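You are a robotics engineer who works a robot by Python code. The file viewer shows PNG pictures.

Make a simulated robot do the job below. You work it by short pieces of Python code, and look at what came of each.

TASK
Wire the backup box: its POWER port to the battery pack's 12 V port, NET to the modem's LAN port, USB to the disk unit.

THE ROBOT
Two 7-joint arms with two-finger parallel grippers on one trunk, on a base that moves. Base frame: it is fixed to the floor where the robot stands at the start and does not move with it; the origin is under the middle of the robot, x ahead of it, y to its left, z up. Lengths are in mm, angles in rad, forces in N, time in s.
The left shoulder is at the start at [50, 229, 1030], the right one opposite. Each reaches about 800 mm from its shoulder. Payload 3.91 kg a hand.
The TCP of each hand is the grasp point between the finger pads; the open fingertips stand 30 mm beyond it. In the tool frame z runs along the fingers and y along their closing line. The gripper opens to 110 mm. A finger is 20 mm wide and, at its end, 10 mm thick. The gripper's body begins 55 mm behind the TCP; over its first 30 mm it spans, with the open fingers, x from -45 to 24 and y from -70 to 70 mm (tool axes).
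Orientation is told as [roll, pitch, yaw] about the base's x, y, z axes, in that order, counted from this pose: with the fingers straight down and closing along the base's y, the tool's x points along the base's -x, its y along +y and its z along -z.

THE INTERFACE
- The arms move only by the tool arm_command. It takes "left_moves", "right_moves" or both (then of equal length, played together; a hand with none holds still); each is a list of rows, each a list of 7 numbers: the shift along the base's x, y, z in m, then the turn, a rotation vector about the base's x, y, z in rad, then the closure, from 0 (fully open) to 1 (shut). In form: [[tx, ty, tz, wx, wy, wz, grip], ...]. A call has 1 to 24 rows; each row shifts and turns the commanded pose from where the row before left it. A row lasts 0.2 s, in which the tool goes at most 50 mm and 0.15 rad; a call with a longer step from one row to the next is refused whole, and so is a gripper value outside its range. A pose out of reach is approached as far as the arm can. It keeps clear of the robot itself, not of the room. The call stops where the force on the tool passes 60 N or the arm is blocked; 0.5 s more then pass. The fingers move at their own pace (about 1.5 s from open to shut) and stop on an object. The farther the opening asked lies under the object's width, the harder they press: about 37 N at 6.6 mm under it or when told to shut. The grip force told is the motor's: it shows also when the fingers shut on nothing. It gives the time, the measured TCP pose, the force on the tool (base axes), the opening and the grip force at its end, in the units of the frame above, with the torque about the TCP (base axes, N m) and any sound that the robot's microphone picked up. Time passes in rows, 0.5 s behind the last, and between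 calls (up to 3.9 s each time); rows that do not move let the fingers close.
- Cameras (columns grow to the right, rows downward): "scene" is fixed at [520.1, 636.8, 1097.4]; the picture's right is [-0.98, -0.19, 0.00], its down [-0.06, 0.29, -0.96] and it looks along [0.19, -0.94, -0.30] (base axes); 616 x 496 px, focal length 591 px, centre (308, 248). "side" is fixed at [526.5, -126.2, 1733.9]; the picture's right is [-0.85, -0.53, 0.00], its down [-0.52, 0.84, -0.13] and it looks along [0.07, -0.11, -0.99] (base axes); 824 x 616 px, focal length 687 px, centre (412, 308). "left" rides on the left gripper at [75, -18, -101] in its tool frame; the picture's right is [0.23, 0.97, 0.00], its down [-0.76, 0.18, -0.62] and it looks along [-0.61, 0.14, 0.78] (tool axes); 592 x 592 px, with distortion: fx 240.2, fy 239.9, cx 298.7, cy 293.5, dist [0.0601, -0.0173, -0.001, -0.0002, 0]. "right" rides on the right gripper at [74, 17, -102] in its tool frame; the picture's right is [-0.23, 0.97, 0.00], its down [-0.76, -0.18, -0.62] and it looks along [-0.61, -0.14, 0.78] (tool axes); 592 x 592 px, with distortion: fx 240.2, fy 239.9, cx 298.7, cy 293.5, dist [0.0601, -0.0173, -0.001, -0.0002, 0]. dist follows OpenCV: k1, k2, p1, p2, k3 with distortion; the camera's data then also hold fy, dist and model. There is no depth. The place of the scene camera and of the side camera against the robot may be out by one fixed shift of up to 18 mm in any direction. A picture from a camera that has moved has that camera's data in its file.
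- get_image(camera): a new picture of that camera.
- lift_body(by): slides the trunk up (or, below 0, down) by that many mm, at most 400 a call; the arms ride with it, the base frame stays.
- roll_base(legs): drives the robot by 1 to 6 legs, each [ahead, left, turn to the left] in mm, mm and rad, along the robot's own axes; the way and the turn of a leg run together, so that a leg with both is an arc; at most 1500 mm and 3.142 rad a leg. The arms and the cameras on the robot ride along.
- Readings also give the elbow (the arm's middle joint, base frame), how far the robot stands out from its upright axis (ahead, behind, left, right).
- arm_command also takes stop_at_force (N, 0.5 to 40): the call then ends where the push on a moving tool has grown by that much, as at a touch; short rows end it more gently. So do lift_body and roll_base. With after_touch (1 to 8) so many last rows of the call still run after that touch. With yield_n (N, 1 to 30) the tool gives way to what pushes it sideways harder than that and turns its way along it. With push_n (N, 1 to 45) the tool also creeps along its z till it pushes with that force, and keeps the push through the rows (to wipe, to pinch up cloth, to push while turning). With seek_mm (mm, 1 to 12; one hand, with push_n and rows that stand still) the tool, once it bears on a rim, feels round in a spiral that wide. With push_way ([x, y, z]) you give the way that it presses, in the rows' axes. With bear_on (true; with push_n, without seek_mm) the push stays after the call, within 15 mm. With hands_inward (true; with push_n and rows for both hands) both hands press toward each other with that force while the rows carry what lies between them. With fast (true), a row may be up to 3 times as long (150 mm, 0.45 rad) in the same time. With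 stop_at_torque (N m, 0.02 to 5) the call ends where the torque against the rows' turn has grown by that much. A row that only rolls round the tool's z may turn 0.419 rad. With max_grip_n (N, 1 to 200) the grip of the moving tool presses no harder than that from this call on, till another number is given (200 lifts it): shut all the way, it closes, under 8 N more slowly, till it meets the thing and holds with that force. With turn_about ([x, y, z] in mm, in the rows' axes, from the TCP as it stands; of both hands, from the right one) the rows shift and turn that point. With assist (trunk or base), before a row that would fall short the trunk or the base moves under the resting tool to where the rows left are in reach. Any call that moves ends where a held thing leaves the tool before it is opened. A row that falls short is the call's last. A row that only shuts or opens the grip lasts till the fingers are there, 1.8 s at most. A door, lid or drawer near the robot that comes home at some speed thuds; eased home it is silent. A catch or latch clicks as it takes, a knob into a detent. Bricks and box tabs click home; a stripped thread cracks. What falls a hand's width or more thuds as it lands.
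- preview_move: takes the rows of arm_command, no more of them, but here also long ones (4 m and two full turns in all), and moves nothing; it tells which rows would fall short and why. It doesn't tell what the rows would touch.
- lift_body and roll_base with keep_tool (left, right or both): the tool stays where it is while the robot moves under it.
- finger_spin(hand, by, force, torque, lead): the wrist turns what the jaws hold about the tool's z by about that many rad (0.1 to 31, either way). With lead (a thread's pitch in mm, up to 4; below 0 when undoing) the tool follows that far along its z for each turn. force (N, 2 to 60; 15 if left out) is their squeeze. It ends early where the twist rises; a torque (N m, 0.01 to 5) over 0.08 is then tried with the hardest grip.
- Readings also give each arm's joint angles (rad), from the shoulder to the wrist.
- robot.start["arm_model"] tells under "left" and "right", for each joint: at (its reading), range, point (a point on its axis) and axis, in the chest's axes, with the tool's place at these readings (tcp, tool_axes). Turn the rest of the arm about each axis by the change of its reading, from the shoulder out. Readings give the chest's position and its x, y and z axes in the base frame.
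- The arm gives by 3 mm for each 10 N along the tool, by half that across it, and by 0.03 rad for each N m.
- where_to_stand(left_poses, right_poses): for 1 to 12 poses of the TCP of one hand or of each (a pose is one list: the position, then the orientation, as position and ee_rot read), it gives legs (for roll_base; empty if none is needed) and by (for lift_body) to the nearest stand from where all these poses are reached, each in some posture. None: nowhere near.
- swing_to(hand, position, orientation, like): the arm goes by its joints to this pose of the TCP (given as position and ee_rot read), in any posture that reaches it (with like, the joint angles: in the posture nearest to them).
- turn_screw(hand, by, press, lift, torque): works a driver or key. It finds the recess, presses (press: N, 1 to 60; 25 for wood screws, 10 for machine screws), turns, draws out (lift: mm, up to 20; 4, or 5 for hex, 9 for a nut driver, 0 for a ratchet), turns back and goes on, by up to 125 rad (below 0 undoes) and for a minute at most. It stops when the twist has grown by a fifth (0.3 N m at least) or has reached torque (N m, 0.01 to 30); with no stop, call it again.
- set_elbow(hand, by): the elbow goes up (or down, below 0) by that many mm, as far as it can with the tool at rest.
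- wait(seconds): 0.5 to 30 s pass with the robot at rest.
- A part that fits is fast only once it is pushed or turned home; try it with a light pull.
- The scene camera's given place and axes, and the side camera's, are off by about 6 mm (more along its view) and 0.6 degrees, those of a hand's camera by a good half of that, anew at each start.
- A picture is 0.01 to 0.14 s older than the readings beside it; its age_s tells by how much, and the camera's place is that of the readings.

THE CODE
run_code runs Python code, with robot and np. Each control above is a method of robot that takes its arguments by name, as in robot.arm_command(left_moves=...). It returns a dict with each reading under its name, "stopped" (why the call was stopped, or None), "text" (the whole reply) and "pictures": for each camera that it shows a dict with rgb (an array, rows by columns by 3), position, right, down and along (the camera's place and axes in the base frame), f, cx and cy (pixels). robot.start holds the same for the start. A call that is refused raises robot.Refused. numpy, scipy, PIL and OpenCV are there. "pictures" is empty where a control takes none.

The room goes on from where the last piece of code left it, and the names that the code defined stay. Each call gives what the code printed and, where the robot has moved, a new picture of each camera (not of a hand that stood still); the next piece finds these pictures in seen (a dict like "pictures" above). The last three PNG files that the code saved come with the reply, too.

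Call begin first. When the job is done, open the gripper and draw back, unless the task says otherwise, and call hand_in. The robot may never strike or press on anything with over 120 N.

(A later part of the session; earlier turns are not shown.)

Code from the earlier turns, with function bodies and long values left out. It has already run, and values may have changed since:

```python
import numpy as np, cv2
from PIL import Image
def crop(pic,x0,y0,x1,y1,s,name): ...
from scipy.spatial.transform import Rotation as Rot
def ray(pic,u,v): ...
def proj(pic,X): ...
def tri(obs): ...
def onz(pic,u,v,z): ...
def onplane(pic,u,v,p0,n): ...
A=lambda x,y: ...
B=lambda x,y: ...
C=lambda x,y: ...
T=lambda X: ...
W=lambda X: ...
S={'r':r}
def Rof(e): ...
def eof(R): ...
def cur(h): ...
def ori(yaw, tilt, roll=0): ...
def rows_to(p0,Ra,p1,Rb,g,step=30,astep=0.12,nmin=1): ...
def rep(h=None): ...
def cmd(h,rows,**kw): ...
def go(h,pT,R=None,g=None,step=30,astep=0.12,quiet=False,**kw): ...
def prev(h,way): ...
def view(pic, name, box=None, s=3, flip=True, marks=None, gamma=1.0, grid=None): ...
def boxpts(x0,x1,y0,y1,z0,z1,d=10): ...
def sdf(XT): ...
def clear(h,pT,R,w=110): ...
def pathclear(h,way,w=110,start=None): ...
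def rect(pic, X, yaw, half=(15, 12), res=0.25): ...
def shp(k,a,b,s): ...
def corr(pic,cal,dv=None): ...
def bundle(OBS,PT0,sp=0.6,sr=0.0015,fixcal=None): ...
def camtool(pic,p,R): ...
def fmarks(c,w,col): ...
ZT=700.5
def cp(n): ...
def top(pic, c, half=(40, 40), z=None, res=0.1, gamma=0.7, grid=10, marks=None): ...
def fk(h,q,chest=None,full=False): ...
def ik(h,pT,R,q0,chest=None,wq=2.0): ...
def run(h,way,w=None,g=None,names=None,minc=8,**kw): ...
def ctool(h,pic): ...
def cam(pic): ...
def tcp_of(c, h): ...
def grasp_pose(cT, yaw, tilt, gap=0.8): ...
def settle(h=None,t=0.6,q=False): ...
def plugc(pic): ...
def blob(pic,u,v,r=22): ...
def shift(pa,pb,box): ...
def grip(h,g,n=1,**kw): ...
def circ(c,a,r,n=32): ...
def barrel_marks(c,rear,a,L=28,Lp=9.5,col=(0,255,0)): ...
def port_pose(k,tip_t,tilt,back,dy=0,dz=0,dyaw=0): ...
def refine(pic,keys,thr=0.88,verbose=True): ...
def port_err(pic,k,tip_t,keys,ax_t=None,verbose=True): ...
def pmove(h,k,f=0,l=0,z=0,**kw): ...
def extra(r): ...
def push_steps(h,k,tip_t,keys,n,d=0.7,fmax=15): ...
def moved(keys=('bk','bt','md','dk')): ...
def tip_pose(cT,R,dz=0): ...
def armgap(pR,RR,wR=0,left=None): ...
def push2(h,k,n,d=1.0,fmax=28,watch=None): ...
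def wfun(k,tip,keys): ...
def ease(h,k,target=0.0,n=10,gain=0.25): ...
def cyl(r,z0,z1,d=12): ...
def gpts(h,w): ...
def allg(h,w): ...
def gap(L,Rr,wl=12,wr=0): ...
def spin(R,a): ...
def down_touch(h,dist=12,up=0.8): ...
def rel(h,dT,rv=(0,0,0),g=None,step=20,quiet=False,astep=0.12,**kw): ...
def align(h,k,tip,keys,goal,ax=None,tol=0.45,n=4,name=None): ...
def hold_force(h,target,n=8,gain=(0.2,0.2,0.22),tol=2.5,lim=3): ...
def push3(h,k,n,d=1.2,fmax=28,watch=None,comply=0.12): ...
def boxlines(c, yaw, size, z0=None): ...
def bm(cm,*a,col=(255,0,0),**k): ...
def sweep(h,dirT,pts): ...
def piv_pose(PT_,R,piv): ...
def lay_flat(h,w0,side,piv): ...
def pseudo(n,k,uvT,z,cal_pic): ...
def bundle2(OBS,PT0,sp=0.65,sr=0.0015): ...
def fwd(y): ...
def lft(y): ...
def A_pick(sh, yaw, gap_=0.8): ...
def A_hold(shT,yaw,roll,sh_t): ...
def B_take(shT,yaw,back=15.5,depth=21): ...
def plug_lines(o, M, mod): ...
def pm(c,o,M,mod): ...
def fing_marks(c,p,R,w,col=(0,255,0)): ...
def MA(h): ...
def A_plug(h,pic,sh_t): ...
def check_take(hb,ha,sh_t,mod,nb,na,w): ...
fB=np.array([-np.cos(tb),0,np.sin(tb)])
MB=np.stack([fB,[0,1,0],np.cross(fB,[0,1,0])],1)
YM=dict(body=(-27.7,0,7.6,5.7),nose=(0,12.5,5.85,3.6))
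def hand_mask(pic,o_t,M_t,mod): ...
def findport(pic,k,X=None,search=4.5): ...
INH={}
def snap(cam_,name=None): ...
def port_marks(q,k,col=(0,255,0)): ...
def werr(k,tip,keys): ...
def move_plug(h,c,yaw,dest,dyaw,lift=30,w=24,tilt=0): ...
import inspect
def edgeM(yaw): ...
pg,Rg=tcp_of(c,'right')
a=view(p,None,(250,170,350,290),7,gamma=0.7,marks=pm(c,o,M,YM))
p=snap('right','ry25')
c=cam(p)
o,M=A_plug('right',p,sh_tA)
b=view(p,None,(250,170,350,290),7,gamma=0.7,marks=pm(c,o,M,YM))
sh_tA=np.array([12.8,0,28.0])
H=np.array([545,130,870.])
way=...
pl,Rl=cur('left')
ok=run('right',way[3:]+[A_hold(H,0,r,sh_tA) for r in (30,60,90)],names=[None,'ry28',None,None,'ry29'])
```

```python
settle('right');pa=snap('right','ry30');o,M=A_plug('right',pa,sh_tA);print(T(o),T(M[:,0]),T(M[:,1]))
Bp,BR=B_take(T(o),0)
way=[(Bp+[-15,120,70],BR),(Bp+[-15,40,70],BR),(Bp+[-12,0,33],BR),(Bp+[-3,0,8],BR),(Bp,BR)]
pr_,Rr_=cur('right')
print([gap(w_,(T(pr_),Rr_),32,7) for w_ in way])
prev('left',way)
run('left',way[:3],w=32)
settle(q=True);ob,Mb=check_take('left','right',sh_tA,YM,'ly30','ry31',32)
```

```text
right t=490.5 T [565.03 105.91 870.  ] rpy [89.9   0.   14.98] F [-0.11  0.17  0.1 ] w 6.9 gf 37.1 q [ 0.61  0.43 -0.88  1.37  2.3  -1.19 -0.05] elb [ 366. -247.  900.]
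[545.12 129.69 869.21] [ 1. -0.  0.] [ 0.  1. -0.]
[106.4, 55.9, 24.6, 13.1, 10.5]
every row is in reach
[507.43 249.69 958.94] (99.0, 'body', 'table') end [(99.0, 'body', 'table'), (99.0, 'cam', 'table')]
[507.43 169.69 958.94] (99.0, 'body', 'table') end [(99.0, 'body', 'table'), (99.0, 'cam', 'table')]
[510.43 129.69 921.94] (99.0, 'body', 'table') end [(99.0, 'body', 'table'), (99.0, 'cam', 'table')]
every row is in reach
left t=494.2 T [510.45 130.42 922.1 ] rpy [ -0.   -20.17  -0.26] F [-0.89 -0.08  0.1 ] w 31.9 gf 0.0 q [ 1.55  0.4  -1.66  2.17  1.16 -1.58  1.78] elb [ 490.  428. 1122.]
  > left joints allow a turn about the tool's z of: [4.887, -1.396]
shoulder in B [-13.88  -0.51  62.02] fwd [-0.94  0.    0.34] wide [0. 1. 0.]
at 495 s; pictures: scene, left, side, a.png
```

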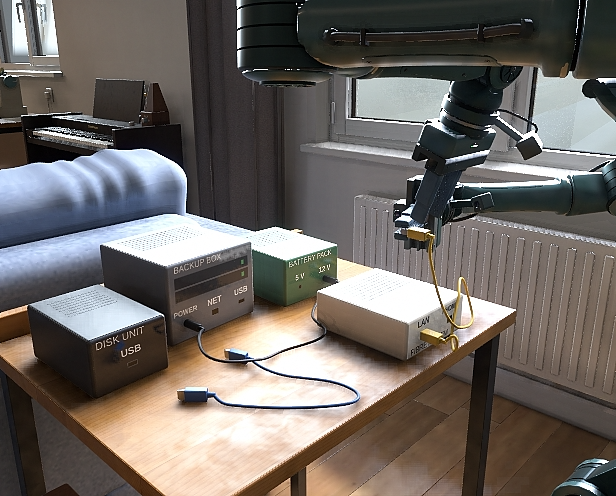

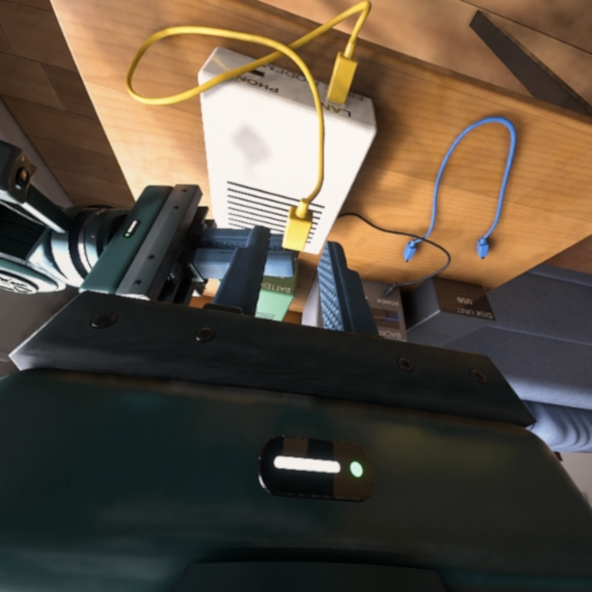

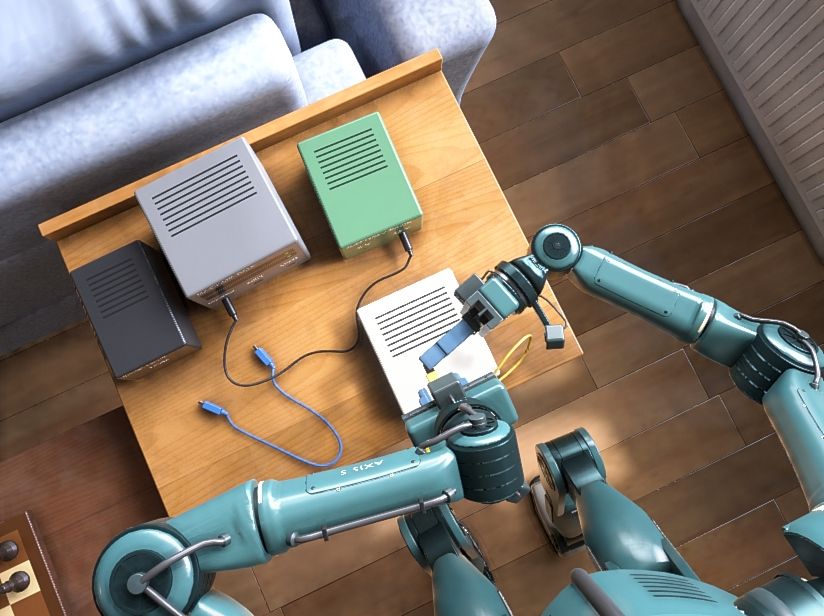

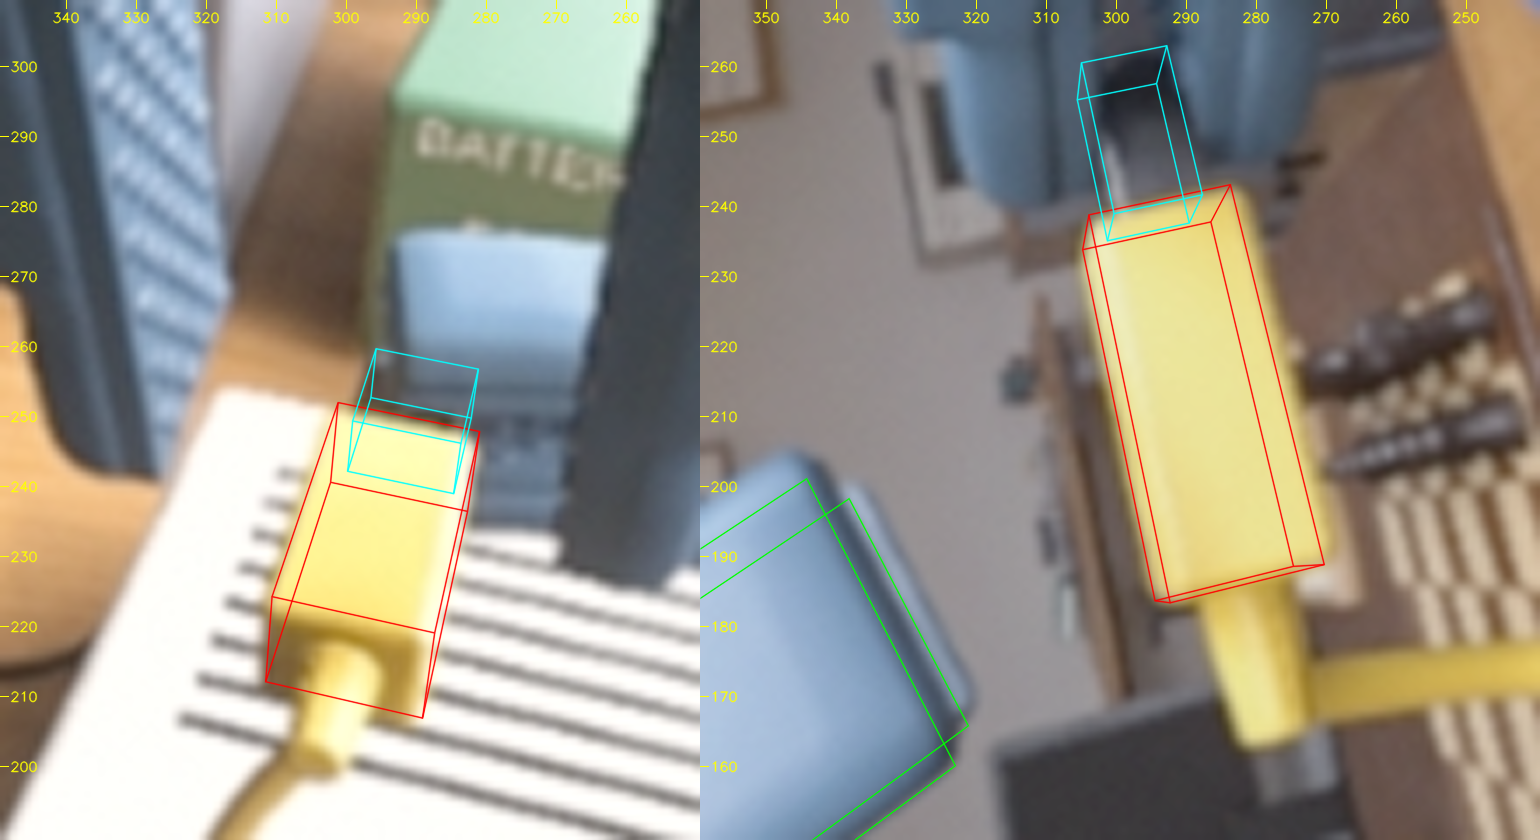

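```python
run('left',way[3:],w=32,step=10)
settle(q=True);ob,Mb=check_take('left','right',sh_tA,YM,'ly32','ry32',32)
```

```text
[519.43 129.69 896.94] (99.0, 'body', 'table') end [(99.0, 'body', 'table'), (99.0, 'cam', 'table')]
[522.43 129.69 888.94] (92.3, 'fing', 'md') end [(92.3, 'fing', 'md'), (99.0, 'body', 'table')]
every row is in reach
left t=496.4 T [523.11 129.6  888.1 ] rpy [ -0.06 -20.05   0.26] F [-0.47 -0.76  0.6 ] w 31.9 gf 0.0 q [ 1.49  0.4  -1.71  2.12  1.07 -1.53  1.76] elb [ 486.  429. 1105.]
  > left joints allow a turn about the tool's z of: [5.061, -1.571]
shoulder in B [-14.5  -1.2  25.9] fwd [-0.94 -0.    0.34] wide [-0.    1.    0.01]
at 497 s; pictures: scene, left, side, a.png
```

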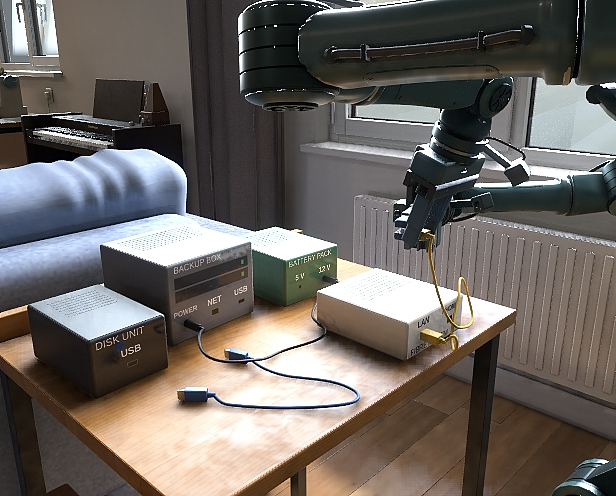

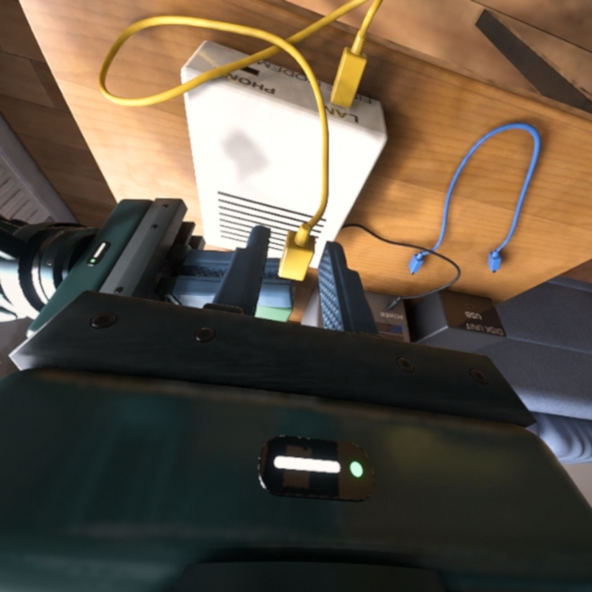

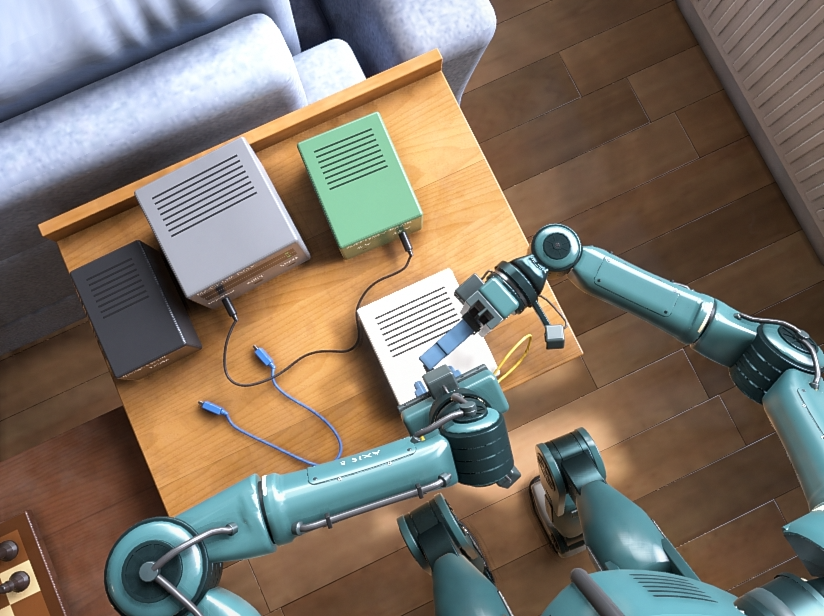

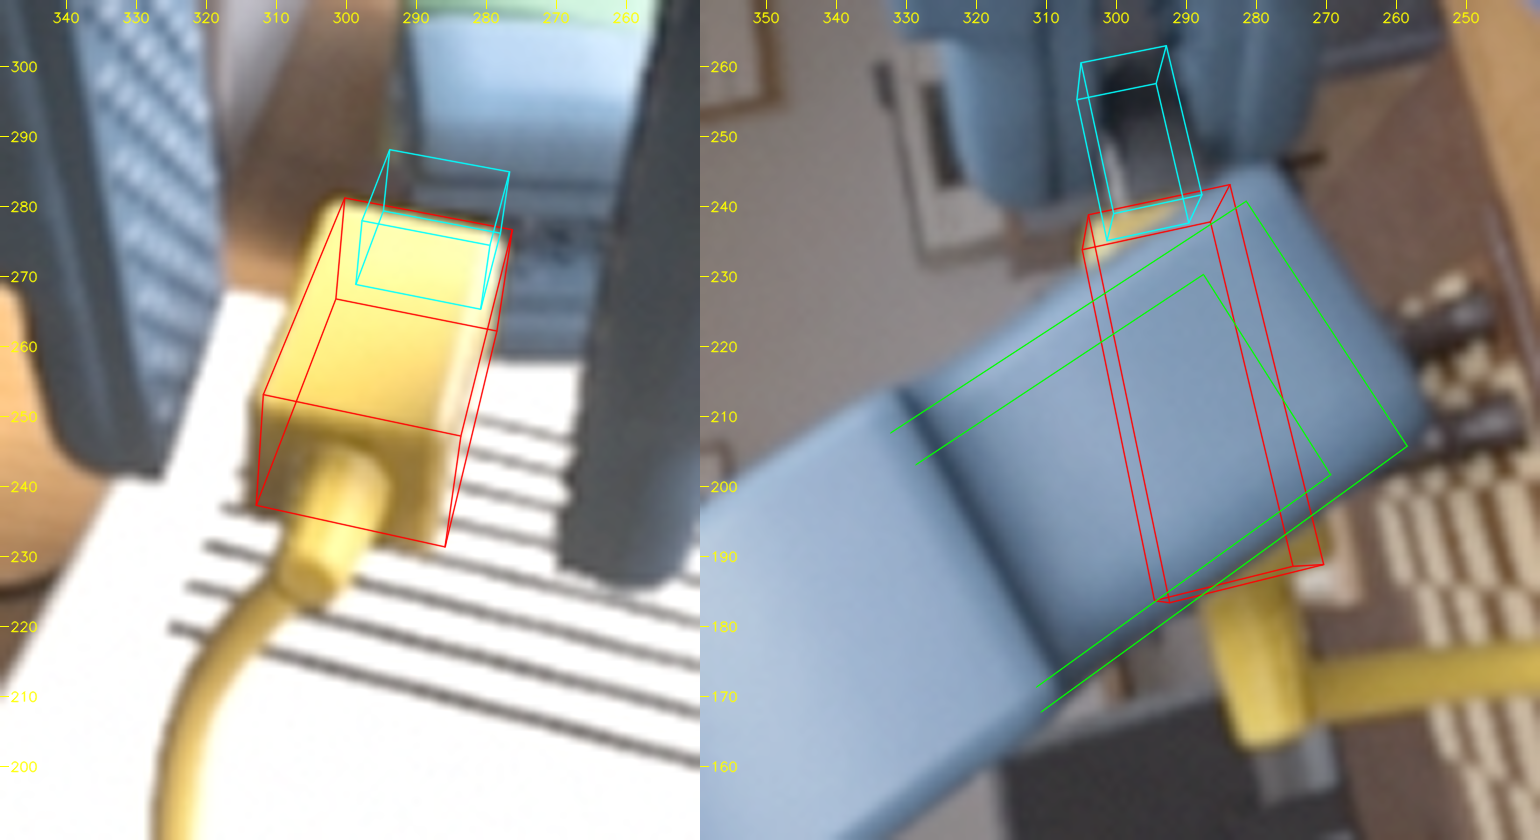

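```python
rel('left',[-1.5,-0.3,-0.3],quiet=True)
grip('left',1-21/110);grip('left',1.0,max_grip_n=35)
settle();ob,Mb=check_take('left','right',sh_tA,YM,'ly33','ry33',15)
if 13.5<S['r']['left_grip_width']<16.5:
    grip('right',1-22/110)
    rel('right',[12,-8,0],step=8);rel('right',[30,-40,0])
    settle(q=True);pb=snap('left','ly34');pa=snap('right','ry34')
    pB,RB=tcp_of(cam(pb),'left');o=pB+RB@ob;M=RB@Mb
    a=view(pb,None,(250,200,350,320),7,gamma=0.7,marks=pm(cam(pb),o,M,YM))
    uv=proj(cam(pa),o);b=view(pa,None,(uv[0]-40,uv[1]-40,uv[0]+40,uv[1]+40),10,gamma=0.7,marks=pm(cam(pa),o,M,YM))
    b=cv2.copyMakeBorder(b,0,a.shape[0]-b.shape[0],0,0,0)
    Image.fromarray(np.hstack([a,b])).save('b.png')
```

```text
left t=498.1 T [519.54 130.79 888.8 ] rpy [ -0.06 -20.05   0.26] F [-0.38  0.23  0.6 ] w 20.7 gf 0.0 q [ 1.49  0.4  -1.71  2.12  1.07 -1.53  1.77] elb [ 487.  428. 1101.]
  > left joints allow a turn about the tool's z of: [5.061, -1.571]
left t=498.7 T [519.49 130.87 888.8 ] rpy [ -0.06 -20.05   0.26] F [ 1.2   0.16 -0.2 ] w 14.8 gf 37.2 q [ 1.49  0.4  -1.71  2.12  1.07 -1.53  1.77] elb [ 487.  428. 1101.]
  > left joints allow a turn about the tool's z of: [5.061, -1.571]
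left t=499.3 T [519.54 130.79 888.8 ] rpy [ -0.06 -20.05   0.26] F [-0.67  0.88 -0.1 ] w 14.8 gf 37.1 q [ 1.49  0.4  -1.71  2.12  1.07 -1.53  1.77] elb [ 487.  428. 1101.]
right t=499.3 T [565.14 105.75 870.  ] rpy [89.78  0.   14.98] F [-0.32 -0.43 -0.1 ] w 6.9 gf 37.4 q [ 0.62  0.43 -0.89  1.37  2.31 -1.18 -0.05] elb [ 365. -247.  899.]
shoulder in B [-17.43  -1.01  27.08] fwd [-0.94 -0.01  0.34] wide [-0.    1.    0.01]
right t=499.9 T [565.14 105.75 870.  ] rpy [89.78  0.   14.98] F [0.1  0.41 0.3 ] w 21.7 gf 0.0 q [ 0.62  0.43 -0.89  1.37  2.31 -1.18 -0.05] elb [ 365. -247.  899.]
  > right joints allow a turn about the tool's z of: [3.316, -3.142]
right t=500.6 T [576.01  97.21 871.6 ] rpy [89.78  0.   14.98] F [0.08 0.05 0.8 ] w 21.7 gf 0.0 q [ 0.64  0.42 -0.88  1.32  2.32 -1.22 -0.06] elb [ 373. -246.  904.]
  > right joints allow a turn about the tool's z of: [3.316, -3.142]
right t=501.6 T [604.61  59.19 869.5 ] rpy [89.78  0.   14.98] F [0.22 0.02 0.1 ] w 21.7 gf 0.0 q [ 0.69  0.43 -0.84  1.18  2.35 -1.36 -0.1 ] elb [ 383. -248.  915.]
  > right joints allow a turn about the tool's z of: [3.316, -2.967]
at 502 s; pictures: scene, right, left, side, a.png, b.png
```

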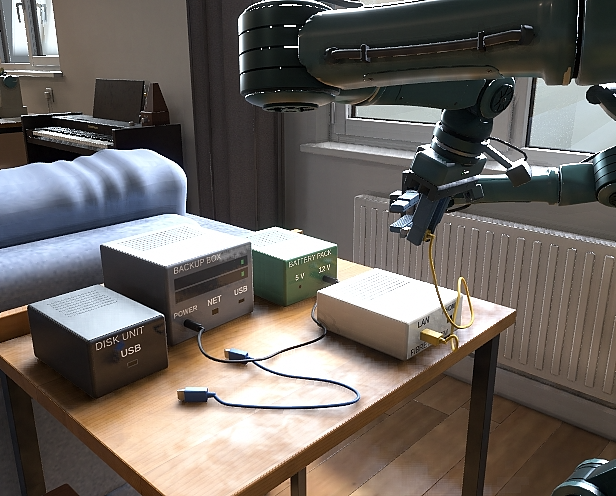

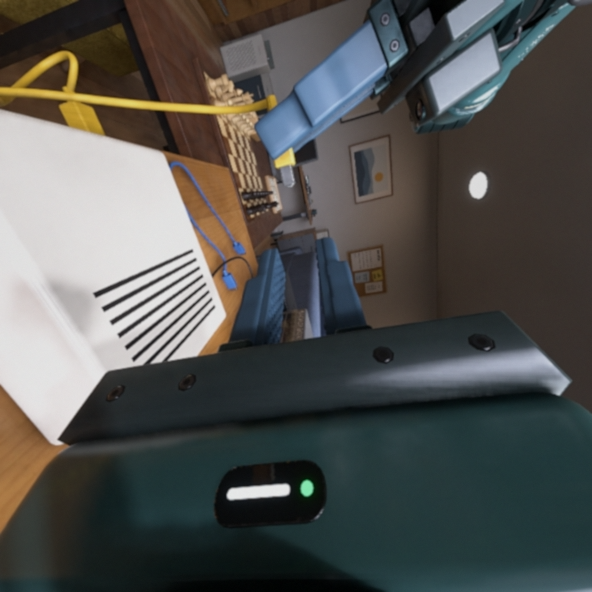

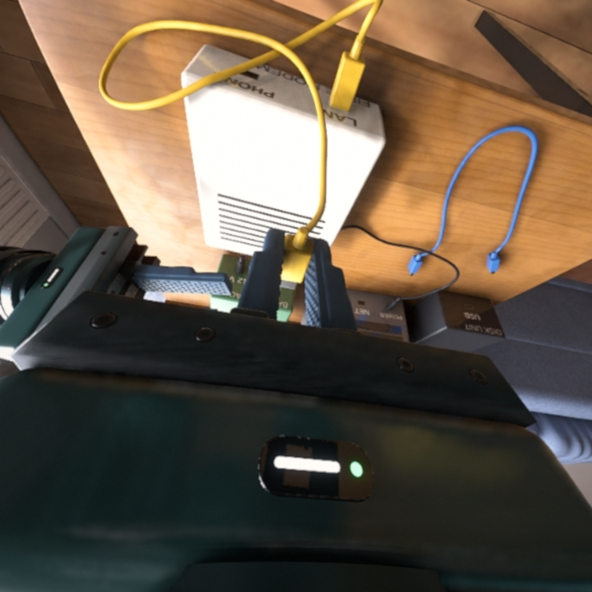

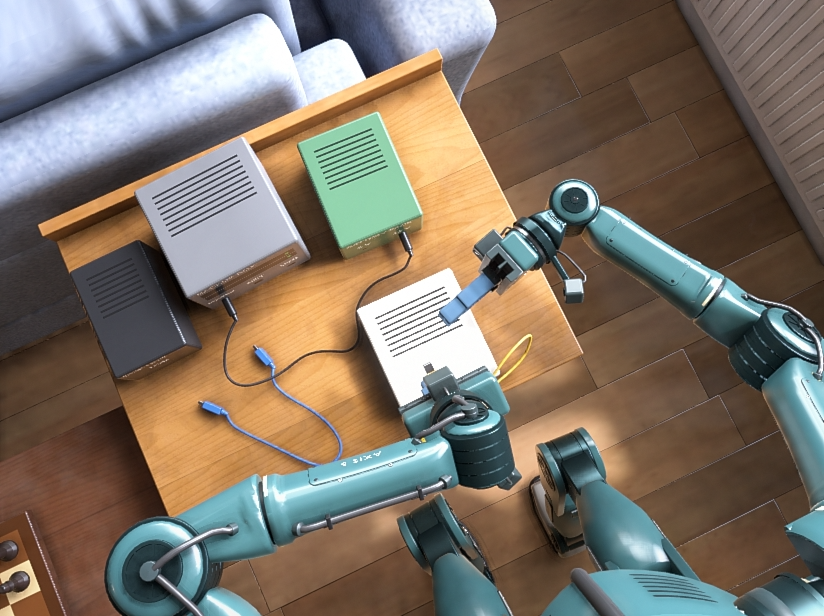

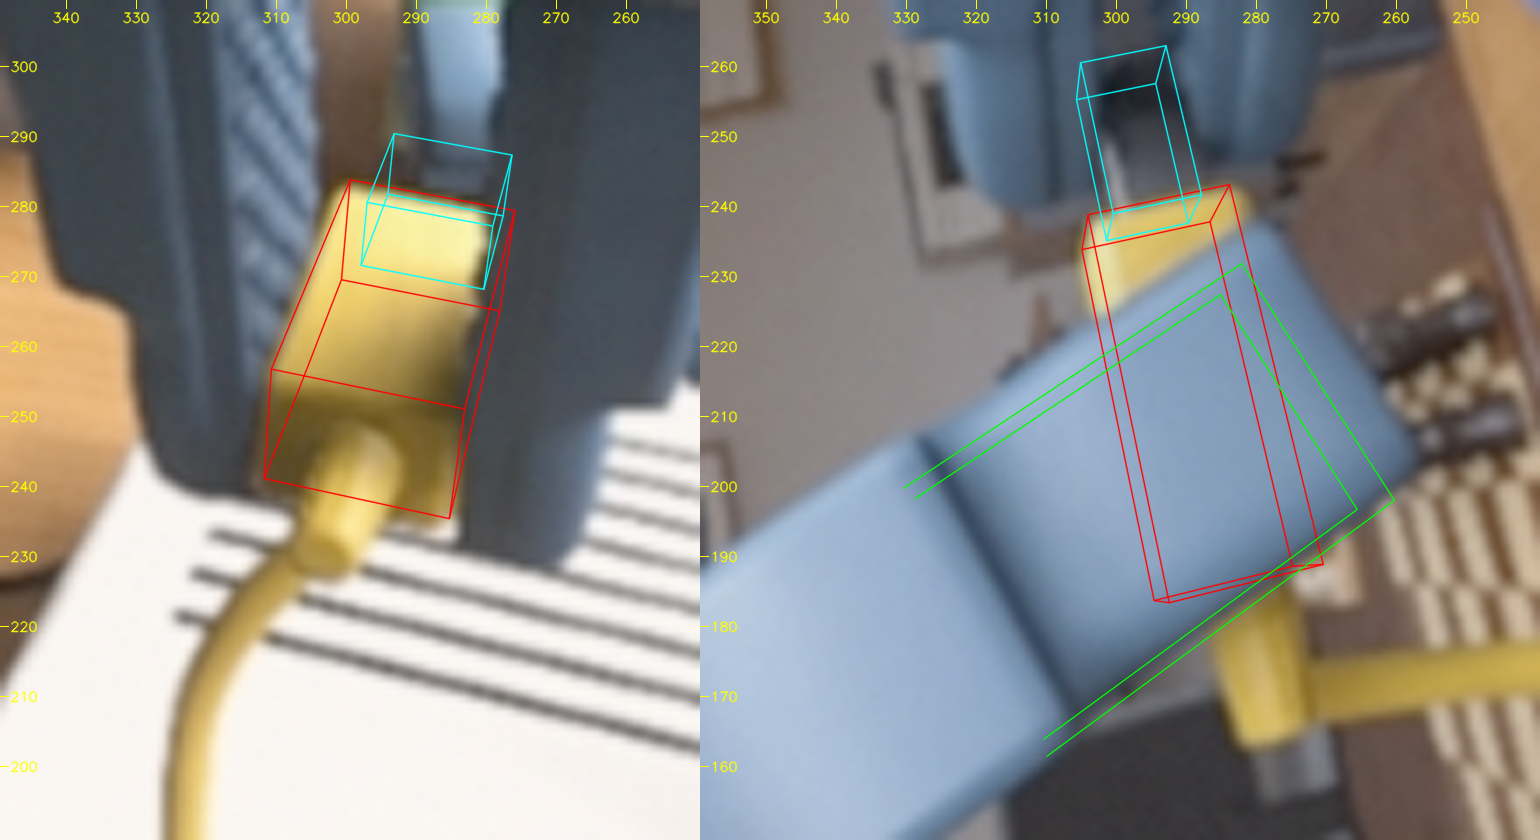

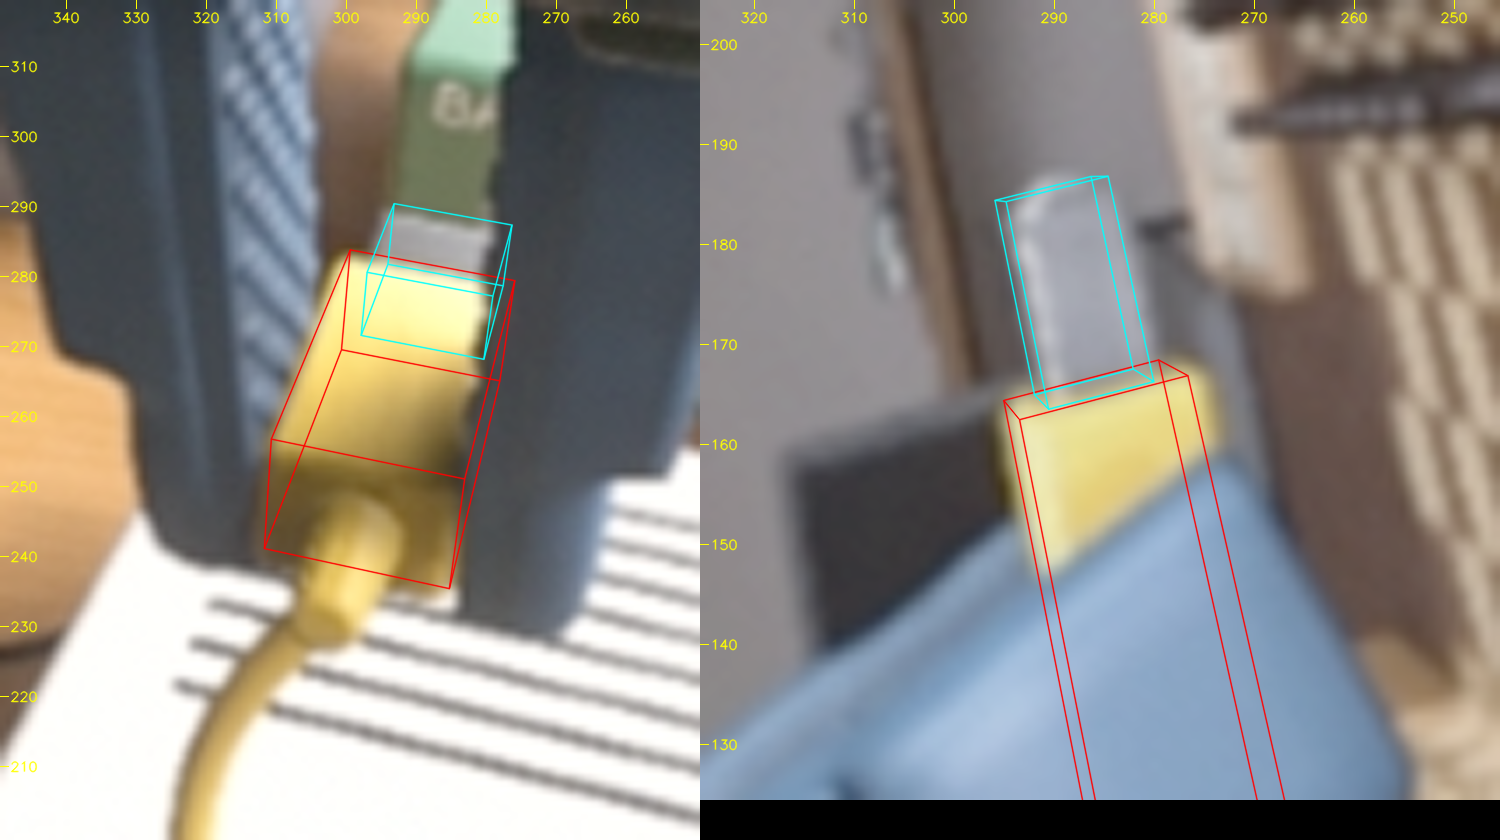

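```python
ob=np.array([-17.2,-0.5,27.7]);tipY=ob+fB*12.5;INH['left']=(ob,MB,YM)
Lp=[port_pose('NET',tipY,20,b) for b in (30,0,-11)]
print([clear('left',*x,15) for x in Lp])
r=S['r'];print({k:v for k,v in r.items() if 'chest' in k})
qL=np.array(r['left_joint angles']);qR=np.array([1.2,0.5,-1.6,1.3,1.0,-1.2,0.5])
for (u,v,yw,tl) in [(855,283,40,35),(865,270,50,35),(860,270,60,35),(850,275,70,35),(850,275,90,35),(845,270,80,30),(850,260,60,25)]:
    R=ori(yw,tl);p=tip_pose([u,v,827],R,6)
    print((u,v,yw,tl),p.round(0),[gap(x,(p,R),15,0) for x in Lp],clear('right',p,R,0)[:3])
```

```text
[[(19.7, 'fing', 'table'), (45.6, 'body', 'md'), (46.5, 'body', 'bk')], [(18.2, 'body', 'bk'), (18.2, 'fing', 'bk'), (19.7, 'fing', 'table')], [(7.2, 'fing', 'bk'), (10.5, 'body', 'bk'), (19.7, 'fing', 'table')]]
{'chest position': [172.6, 6.3, 1128.4], 'chest axes': [[0.8454, -0.5341, 0.0], [0.5341, 0.8454, 0.0], [0.0, 0.0, 1.0]]}
(855, 283, 40, 35) [842. 272. 858.] [23.0, 5.8, 1.9] [(0.3, 'fing', 'bk'), (61.9, 'body', 'bk'), (67.9, 'cam', 'bk')]
(865, 270, 50, 35) [854. 257. 858.] [48.9, 22.0, 14.4] [(0.3, 'fing', 'bk'), (61.9, 'body', 'bk'), (67.8, 'cam', 'bk')]
(860, 270, 60, 35) [851. 255. 858.] [52.1, 31.0, 25.1] [(0.3, 'fing', 'bk'), (61.9, 'body', 'bk'), (72.5, 'cam', 'bk')]
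(850, 275, 70, 35) [844. 259. 858.] [54.1, 33.7, 27.3] [(0.3, 'fing', 'bk'), (61.9, 'body', 'bk'), (76.6, 'cam', 'bk')]
(850, 275, 90, 35) [850. 258. 858.] [74.4, 53.4, 44.3] [(0.3, 'fing', 'bk'), (61.9, 'body', 'bk'), (89.5, 'cam', 'bt')]
(845, 270, 80, 30) [842. 255. 859.] [63.1, 41.6, 31.8] [(1.0, 'fing', 'bk'), (67.6, 'body', 'bk'), (92.2, 'cam', 'bk')]
(850, 260, 60, 25) [844. 249. 860.] [51.8, 33.7, 27.2] [(1.8, 'fing', 'bk'), (72.9, 'body', 'bk'), (93.0, 'cam', 'bk')]
at 502 s; pictures: none, as the robot has not moved
```

```python
CA=np.array(S['r']['chest axes']).T
print(T(np.array(S['r']['chest position'])),np.degrees(np.arctan2(*(T(CA[:,0])[[1,0]]))))
qRg=np.array([1.3,0.55,-1.7,1.2,1.0,-1.2,0.6])
for ch in [(180,200,1128),(190,226,1128),(190,226,1090),(190,260,1100)]:
    chest=(W(ch),CA);print('chest',ch)
    q,e=ik('left',*Lp[2],qL,chest);print('  L',q.round(2),e)
    for (u,v,yw,tl) in [(860,270,60,35),(850,275,70,35),(835,255,70,35),(830,250,75,30),(825,245,80,35),(840,260,70,45)]:
        R=ori(yw,tl);p=tip_pose([u,v,827],R,6)
        q,e=ik('right',p,R,qRg,chest);print('  ',(u,v,yw,tl),q.round(2),e,gap(Lp[2],(p,R),15,0))
```

```text
[ 143.03   96.81 1128.4 ] -0.28354830604088377
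chest (180, 200, 1128)
  L [ 1.21  0.34 -1.65  1.26  0.96 -1.12  1.16] 0.0
   (860, 270, 60, 35) [ 1.33 -0.19 -1.29  0.28  1.6  -0.95 -0.75] 0.2 25.1
   (850, 275, 70, 35) [ 1.35 -0.24 -1.22  0.14  1.65 -1.03 -1.02] 5.7 27.3
   (835, 255, 70, 35) [ 1.28 -0.03 -1.25  0.55  1.58 -1.03 -0.81] 0.0 21.0
   (830, 250, 75, 30) [ 1.34 -0.12 -1.27  0.36  1.61 -1.13 -0.96] 0.1 22.7
   (825, 245, 80, 35) [ 1.29 -0.06 -1.2   0.43  1.65 -1.14 -1.09] 0.0 30.0
   (840, 260, 70, 45) [ 1.2   0.03 -1.15  0.63  1.62 -0.93 -0.92] 0.0 12.7
chest (190, 226, 1128)
  L [ 1.21  0.29 -1.65  1.26  0.94 -1.15  1.22] 0.0
   (860, 270, 60, 35) [ 1.28  0.01 -1.29  0.62  1.5  -0.96 -0.58] 0.0 25.1
   (850, 275, 70, 35) [ 1.29 -0.04 -1.24  0.5   1.59 -1.04 -0.86] 0.0 27.3
   (835, 255, 70, 35) [ 1.25  0.1  -1.25  0.75  1.54 -1.04 -0.74] 0.0 21.0
   (830, 250, 75, 30) [ 1.29  0.05 -1.27  0.65  1.56 -1.14 -0.84] 0.0 22.7
   (825, 245, 80, 35) [ 1.25  0.09 -1.2   0.67  1.61 -1.15 -0.99] 0.0 30.0
   (840, 260, 70, 45) [ 1.16  0.15 -1.14  0.8   1.59 -0.94 -0.85] 0.0 12.7
chest (190, 226, 1090)
  L [ 1.28  0.32 -1.65  1.34  1.   -1.21  1.23] 0.0
   (860, 270, 60, 35) [ 1.34  0.04 -1.29  0.7   1.5  -1.01 -0.51] 0.0 25.1
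   (850, 275, 70, 35) [ 1.34 -0.   -1.24  0.59  1.58 -1.09 -0.77] 0.0 27.3
   (835, 255, 70, 35) [ 1.3   0.13 -1.24  0.82  1.55 -1.09 -0.67] 0.0 21.0
   (830, 250, 75, 30) [ 1.35  0.08 -1.27  0.72  1.57 -1.19 -0.78] 0.0 22.7
   (825, 245, 80, 35) [ 1.3   0.12 -1.2   0.74  1.62 -1.2  -0.92] 0.0 30.0
   (840, 260, 70, 45) [ 1.21  0.18 -1.14  0.88  1.59 -0.98 -0.77] 0.0 12.7
chest (190, 260, 1100)
  L [ 1.26  0.22 -1.65  1.25  0.98 -1.21  1.25] 0.0
   (860, 270, 60, 35) [ 1.3   0.13 -1.27  0.78  1.49 -1.02 -0.53] 0.0 25.1
   (850, 275, 70, 35) [ 1.3   0.09 -1.22  0.68  1.57 -1.1  -0.79] 0.0 27.3
   (835, 255, 70, 35) [ 1.27  0.21 -1.23  0.87  1.55 -1.1  -0.71] 0.0 21.0
   (830, 250, 75, 30) [ 1.32  0.17 -1.25  0.78  1.57 -1.2  -0.81] 0.0 22.7
   (825, 245, 80, 35) [ 1.27  0.2  -1.18  0.79  1.62 -1.21 -0.96] 0.0 30.0
   (840, 260, 70, 45) [ 1.18  0.25 -1.11  0.91  1.6  -1.   -0.82] 0.0 12.7
at 502 s; pictures: none, as the robot has not moved
```

```python
def pathgap(h,way,wl,wr):
    o='left' if h=='right' else 'right';po,Ro=cur(o);p0,Ra=cur(h);p0=T(p0);out=[]
    for pT,R in way:
        rv=Rot.from_matrix(R@Ra.T).as_rotvec();g=[]
        for t in np.linspace(0,1,7):
            x=(p0+(np.array(pT)-p0)*t,Rot.from_rotvec(rv*t).as_matrix()@Ra)
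            g.append(gap(x,(T(po),Ro),wl,wr) if h=='left' else gap((T(po),Ro),x,wl,wr))
        out.append(min(g));p0,Ra=np.array(pT,float),R
    print('hand gap',out);return min(out)
Rh=ori(80,35)
way=[([620,30,915],cur('right')[1]),([650,10,930],Rh)]
if pathgap('right',way,15,22)>25: run('right',way,g=1.0)
```

```text
hand gap [55.5, 80.2]
[620  30 915] (42.8, 'body', 'md') end [(96.6, 'body', 'md'), (99.0, 'body', 'table')]
[650  10 930] (96.6, 'body', 'md') end [(99.0, 'body', 'table'), (99.0, 'cam', 'table')]
every row is in reach
right t=506.4 T [649.68   8.94 929.1 ] rpy [ -0.06 -34.55  80.01] F [-1.19  0.2   0.1 ] w 0.2 gf 28.8 q [ 1.09  0.64 -1.03  1.65  1.51 -1.31 -0.55] elb [ 427. -304. 1017.]
  > right joints allow a turn about the tool's z of: [3.491, -2.443]
at 506 s; pictures: scene, right, side
```

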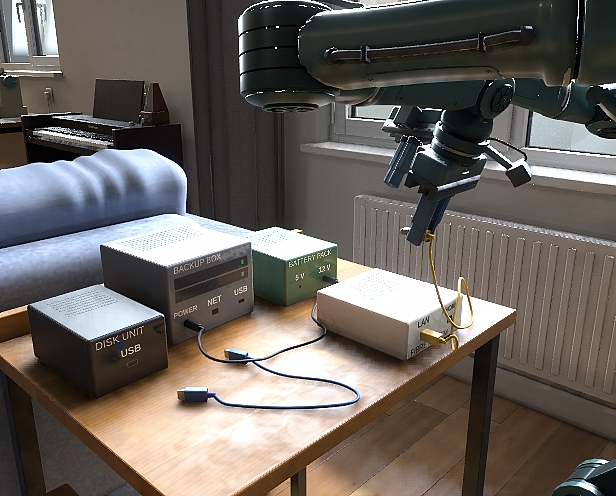

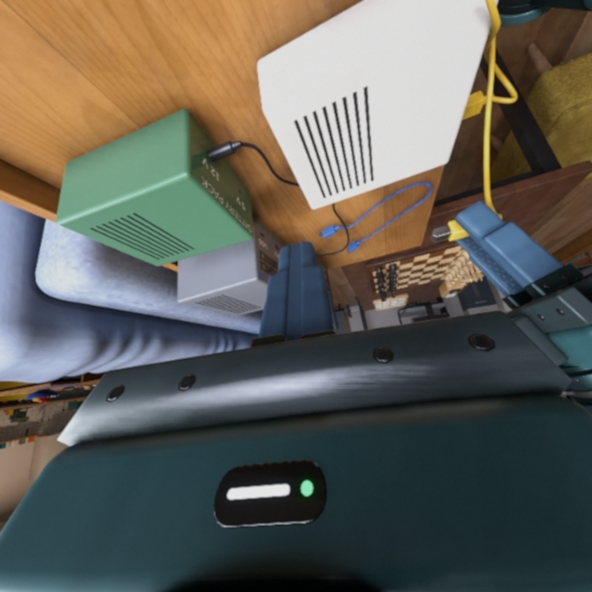

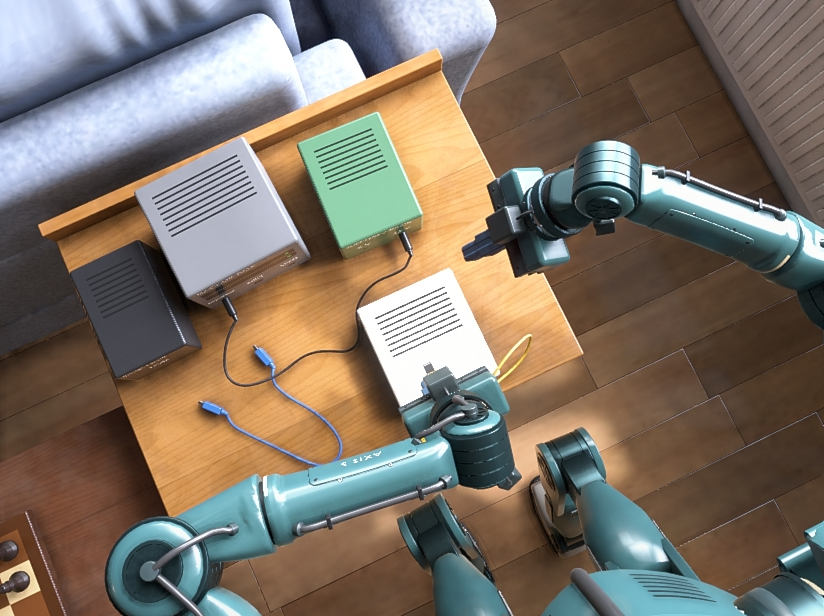

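```python
run('right',[([720,10,930],Rh)])
Rl=ori(3.5,20)
way=[([590,130,890],Rl)]
if pathgap('left',way,15,0)>25: run('left',way)
S['r']=robot.roll_base(legs=[[0,70,0]]);rep()
print(T(np.array(S['r']['chest position'])))
```

```text
[720  10 930] (99.0, 'body', 'table') end [(99.0, 'body', 'table'), (99.0, 'cam', 'table')]
every row is in reach
right t=507.4 T [722.12  10.57 929.1 ] rpy [  0.11 -35.01  79.9 ] F [ 0.41 -1.04  0.3 ] w 0.2 gf 29.0 q [ 1.18  0.47 -1.02  1.27  1.53 -1.34 -0.76] elb [ 456. -257. 1028.]
  > right joints allow a turn about the tool's z of: [3.665, -2.094]
hand gap [78.4]
[590 130 890] (91.9, 'fing', 'md') end [(93.4, 'fing', 'md'), (99.0, 'body', 'table')]
every row is in reach
left t=508.5 T [590.72 128.21 888.3 ] rpy [  0.11 -19.54   3.52] F [-0.42 -0.26  0.7 ] w 14.8 gf 36.8 q [ 1.5   0.38 -1.69  1.87  1.12 -1.46  1.61] elb [ 488.  421. 1106.]
  > left joints allow a turn about the tool's z of: [4.712, -1.92]
left t=509.6 T [591.54 200.31 889.2 ] rpy [ -0.11 -19.48   3.64] F [-0.84  0.77  0.5 ] w 14.8 gf 36.9 q [ 1.5   0.38 -1.69  1.87  1.12 -1.46  1.61] elb [ 488.  489. 1105.]
right t=509.6 T [723.12  83.71 928.8 ] rpy [ -0.06 -34.95  79.96] F [-0.43  0.32 -0.6 ] w 0.2 gf 28.4 q [ 1.17  0.47 -1.02  1.27  1.53 -1.34 -0.75] elb [ 457. -190. 1030.]
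[ 142.92  169.26 1129.3 ]
at 510 s; pictures: scene, right, left, side
```

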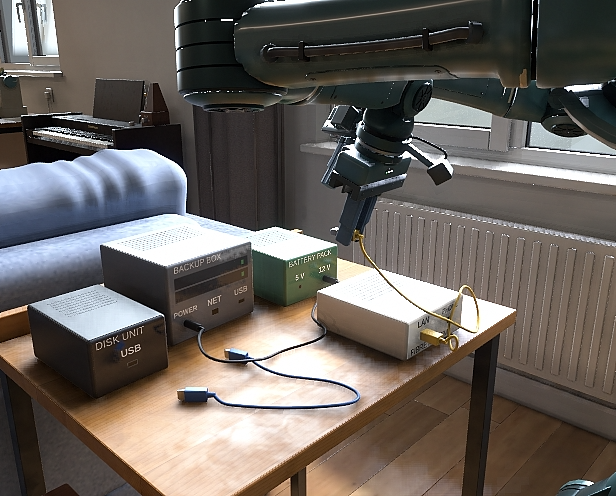

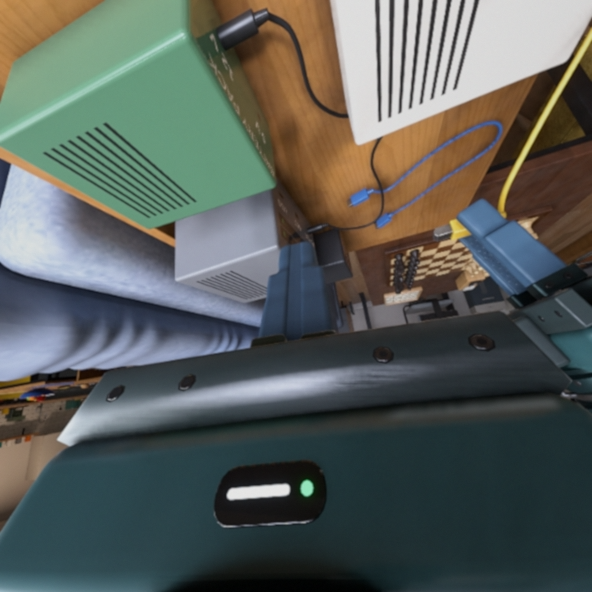

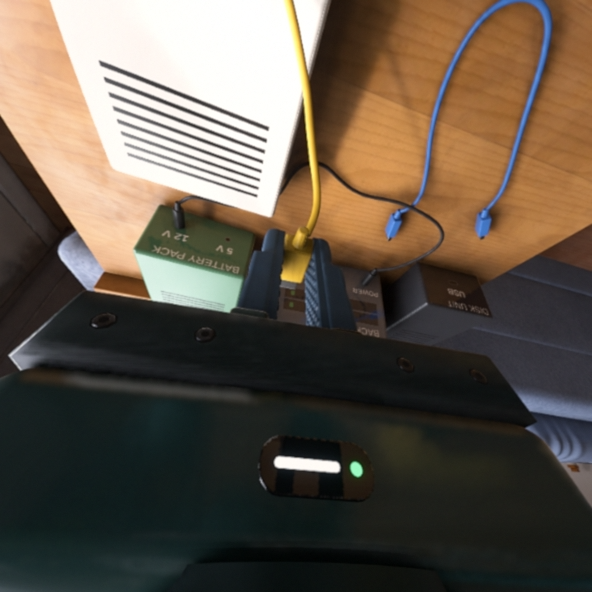

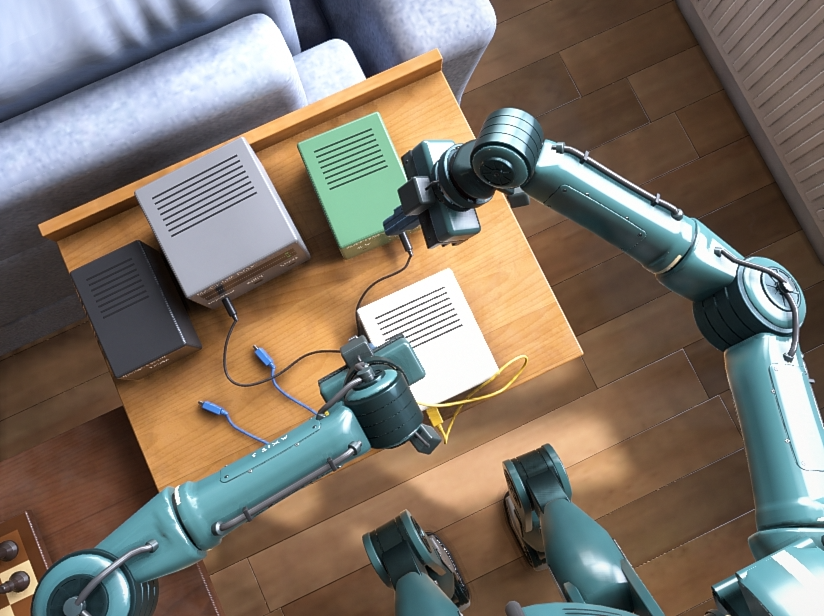

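```python
S['r']=robot.roll_base(legs=[[45,65,0]]);rep()
print(T(np.array(S['r']['chest position'])))
s=snap('scene');a=view(s,None,(280,180,540,400),3,gamma=0.8,flip=False) if 'flip' in inspect.signature(view).parameters else None
s2=snap('side');b=view(s2,None,(330,270,590,490),3,gamma=0.8,flip=False)
Image.fromarray(np.hstack([a,b])).save('a.png')
```

```text
left t=511.1 T [636.49 266.13 888.2 ] rpy [ -0.   -19.48   3.64] F [-0.17  0.84 -0.4 ] w 14.8 gf 37.0 q [ 1.5   0.37 -1.69  1.87  1.12 -1.46  1.61] elb [ 536.  558. 1106.]
right t=511.1 T [767.6  149.72 929.1 ] rpy [  0.   -35.01  80.01] F [ 0.19 -0.12 -0.3 ] w 0.2 gf 28.5 q [ 1.17  0.47 -1.02  1.27  1.53 -1.34 -0.75] elb [ 500. -124. 1028.]
[ 188.96  235.05 1127.7 ]
at 511 s; pictures: scene, right, left, side, a.png
```

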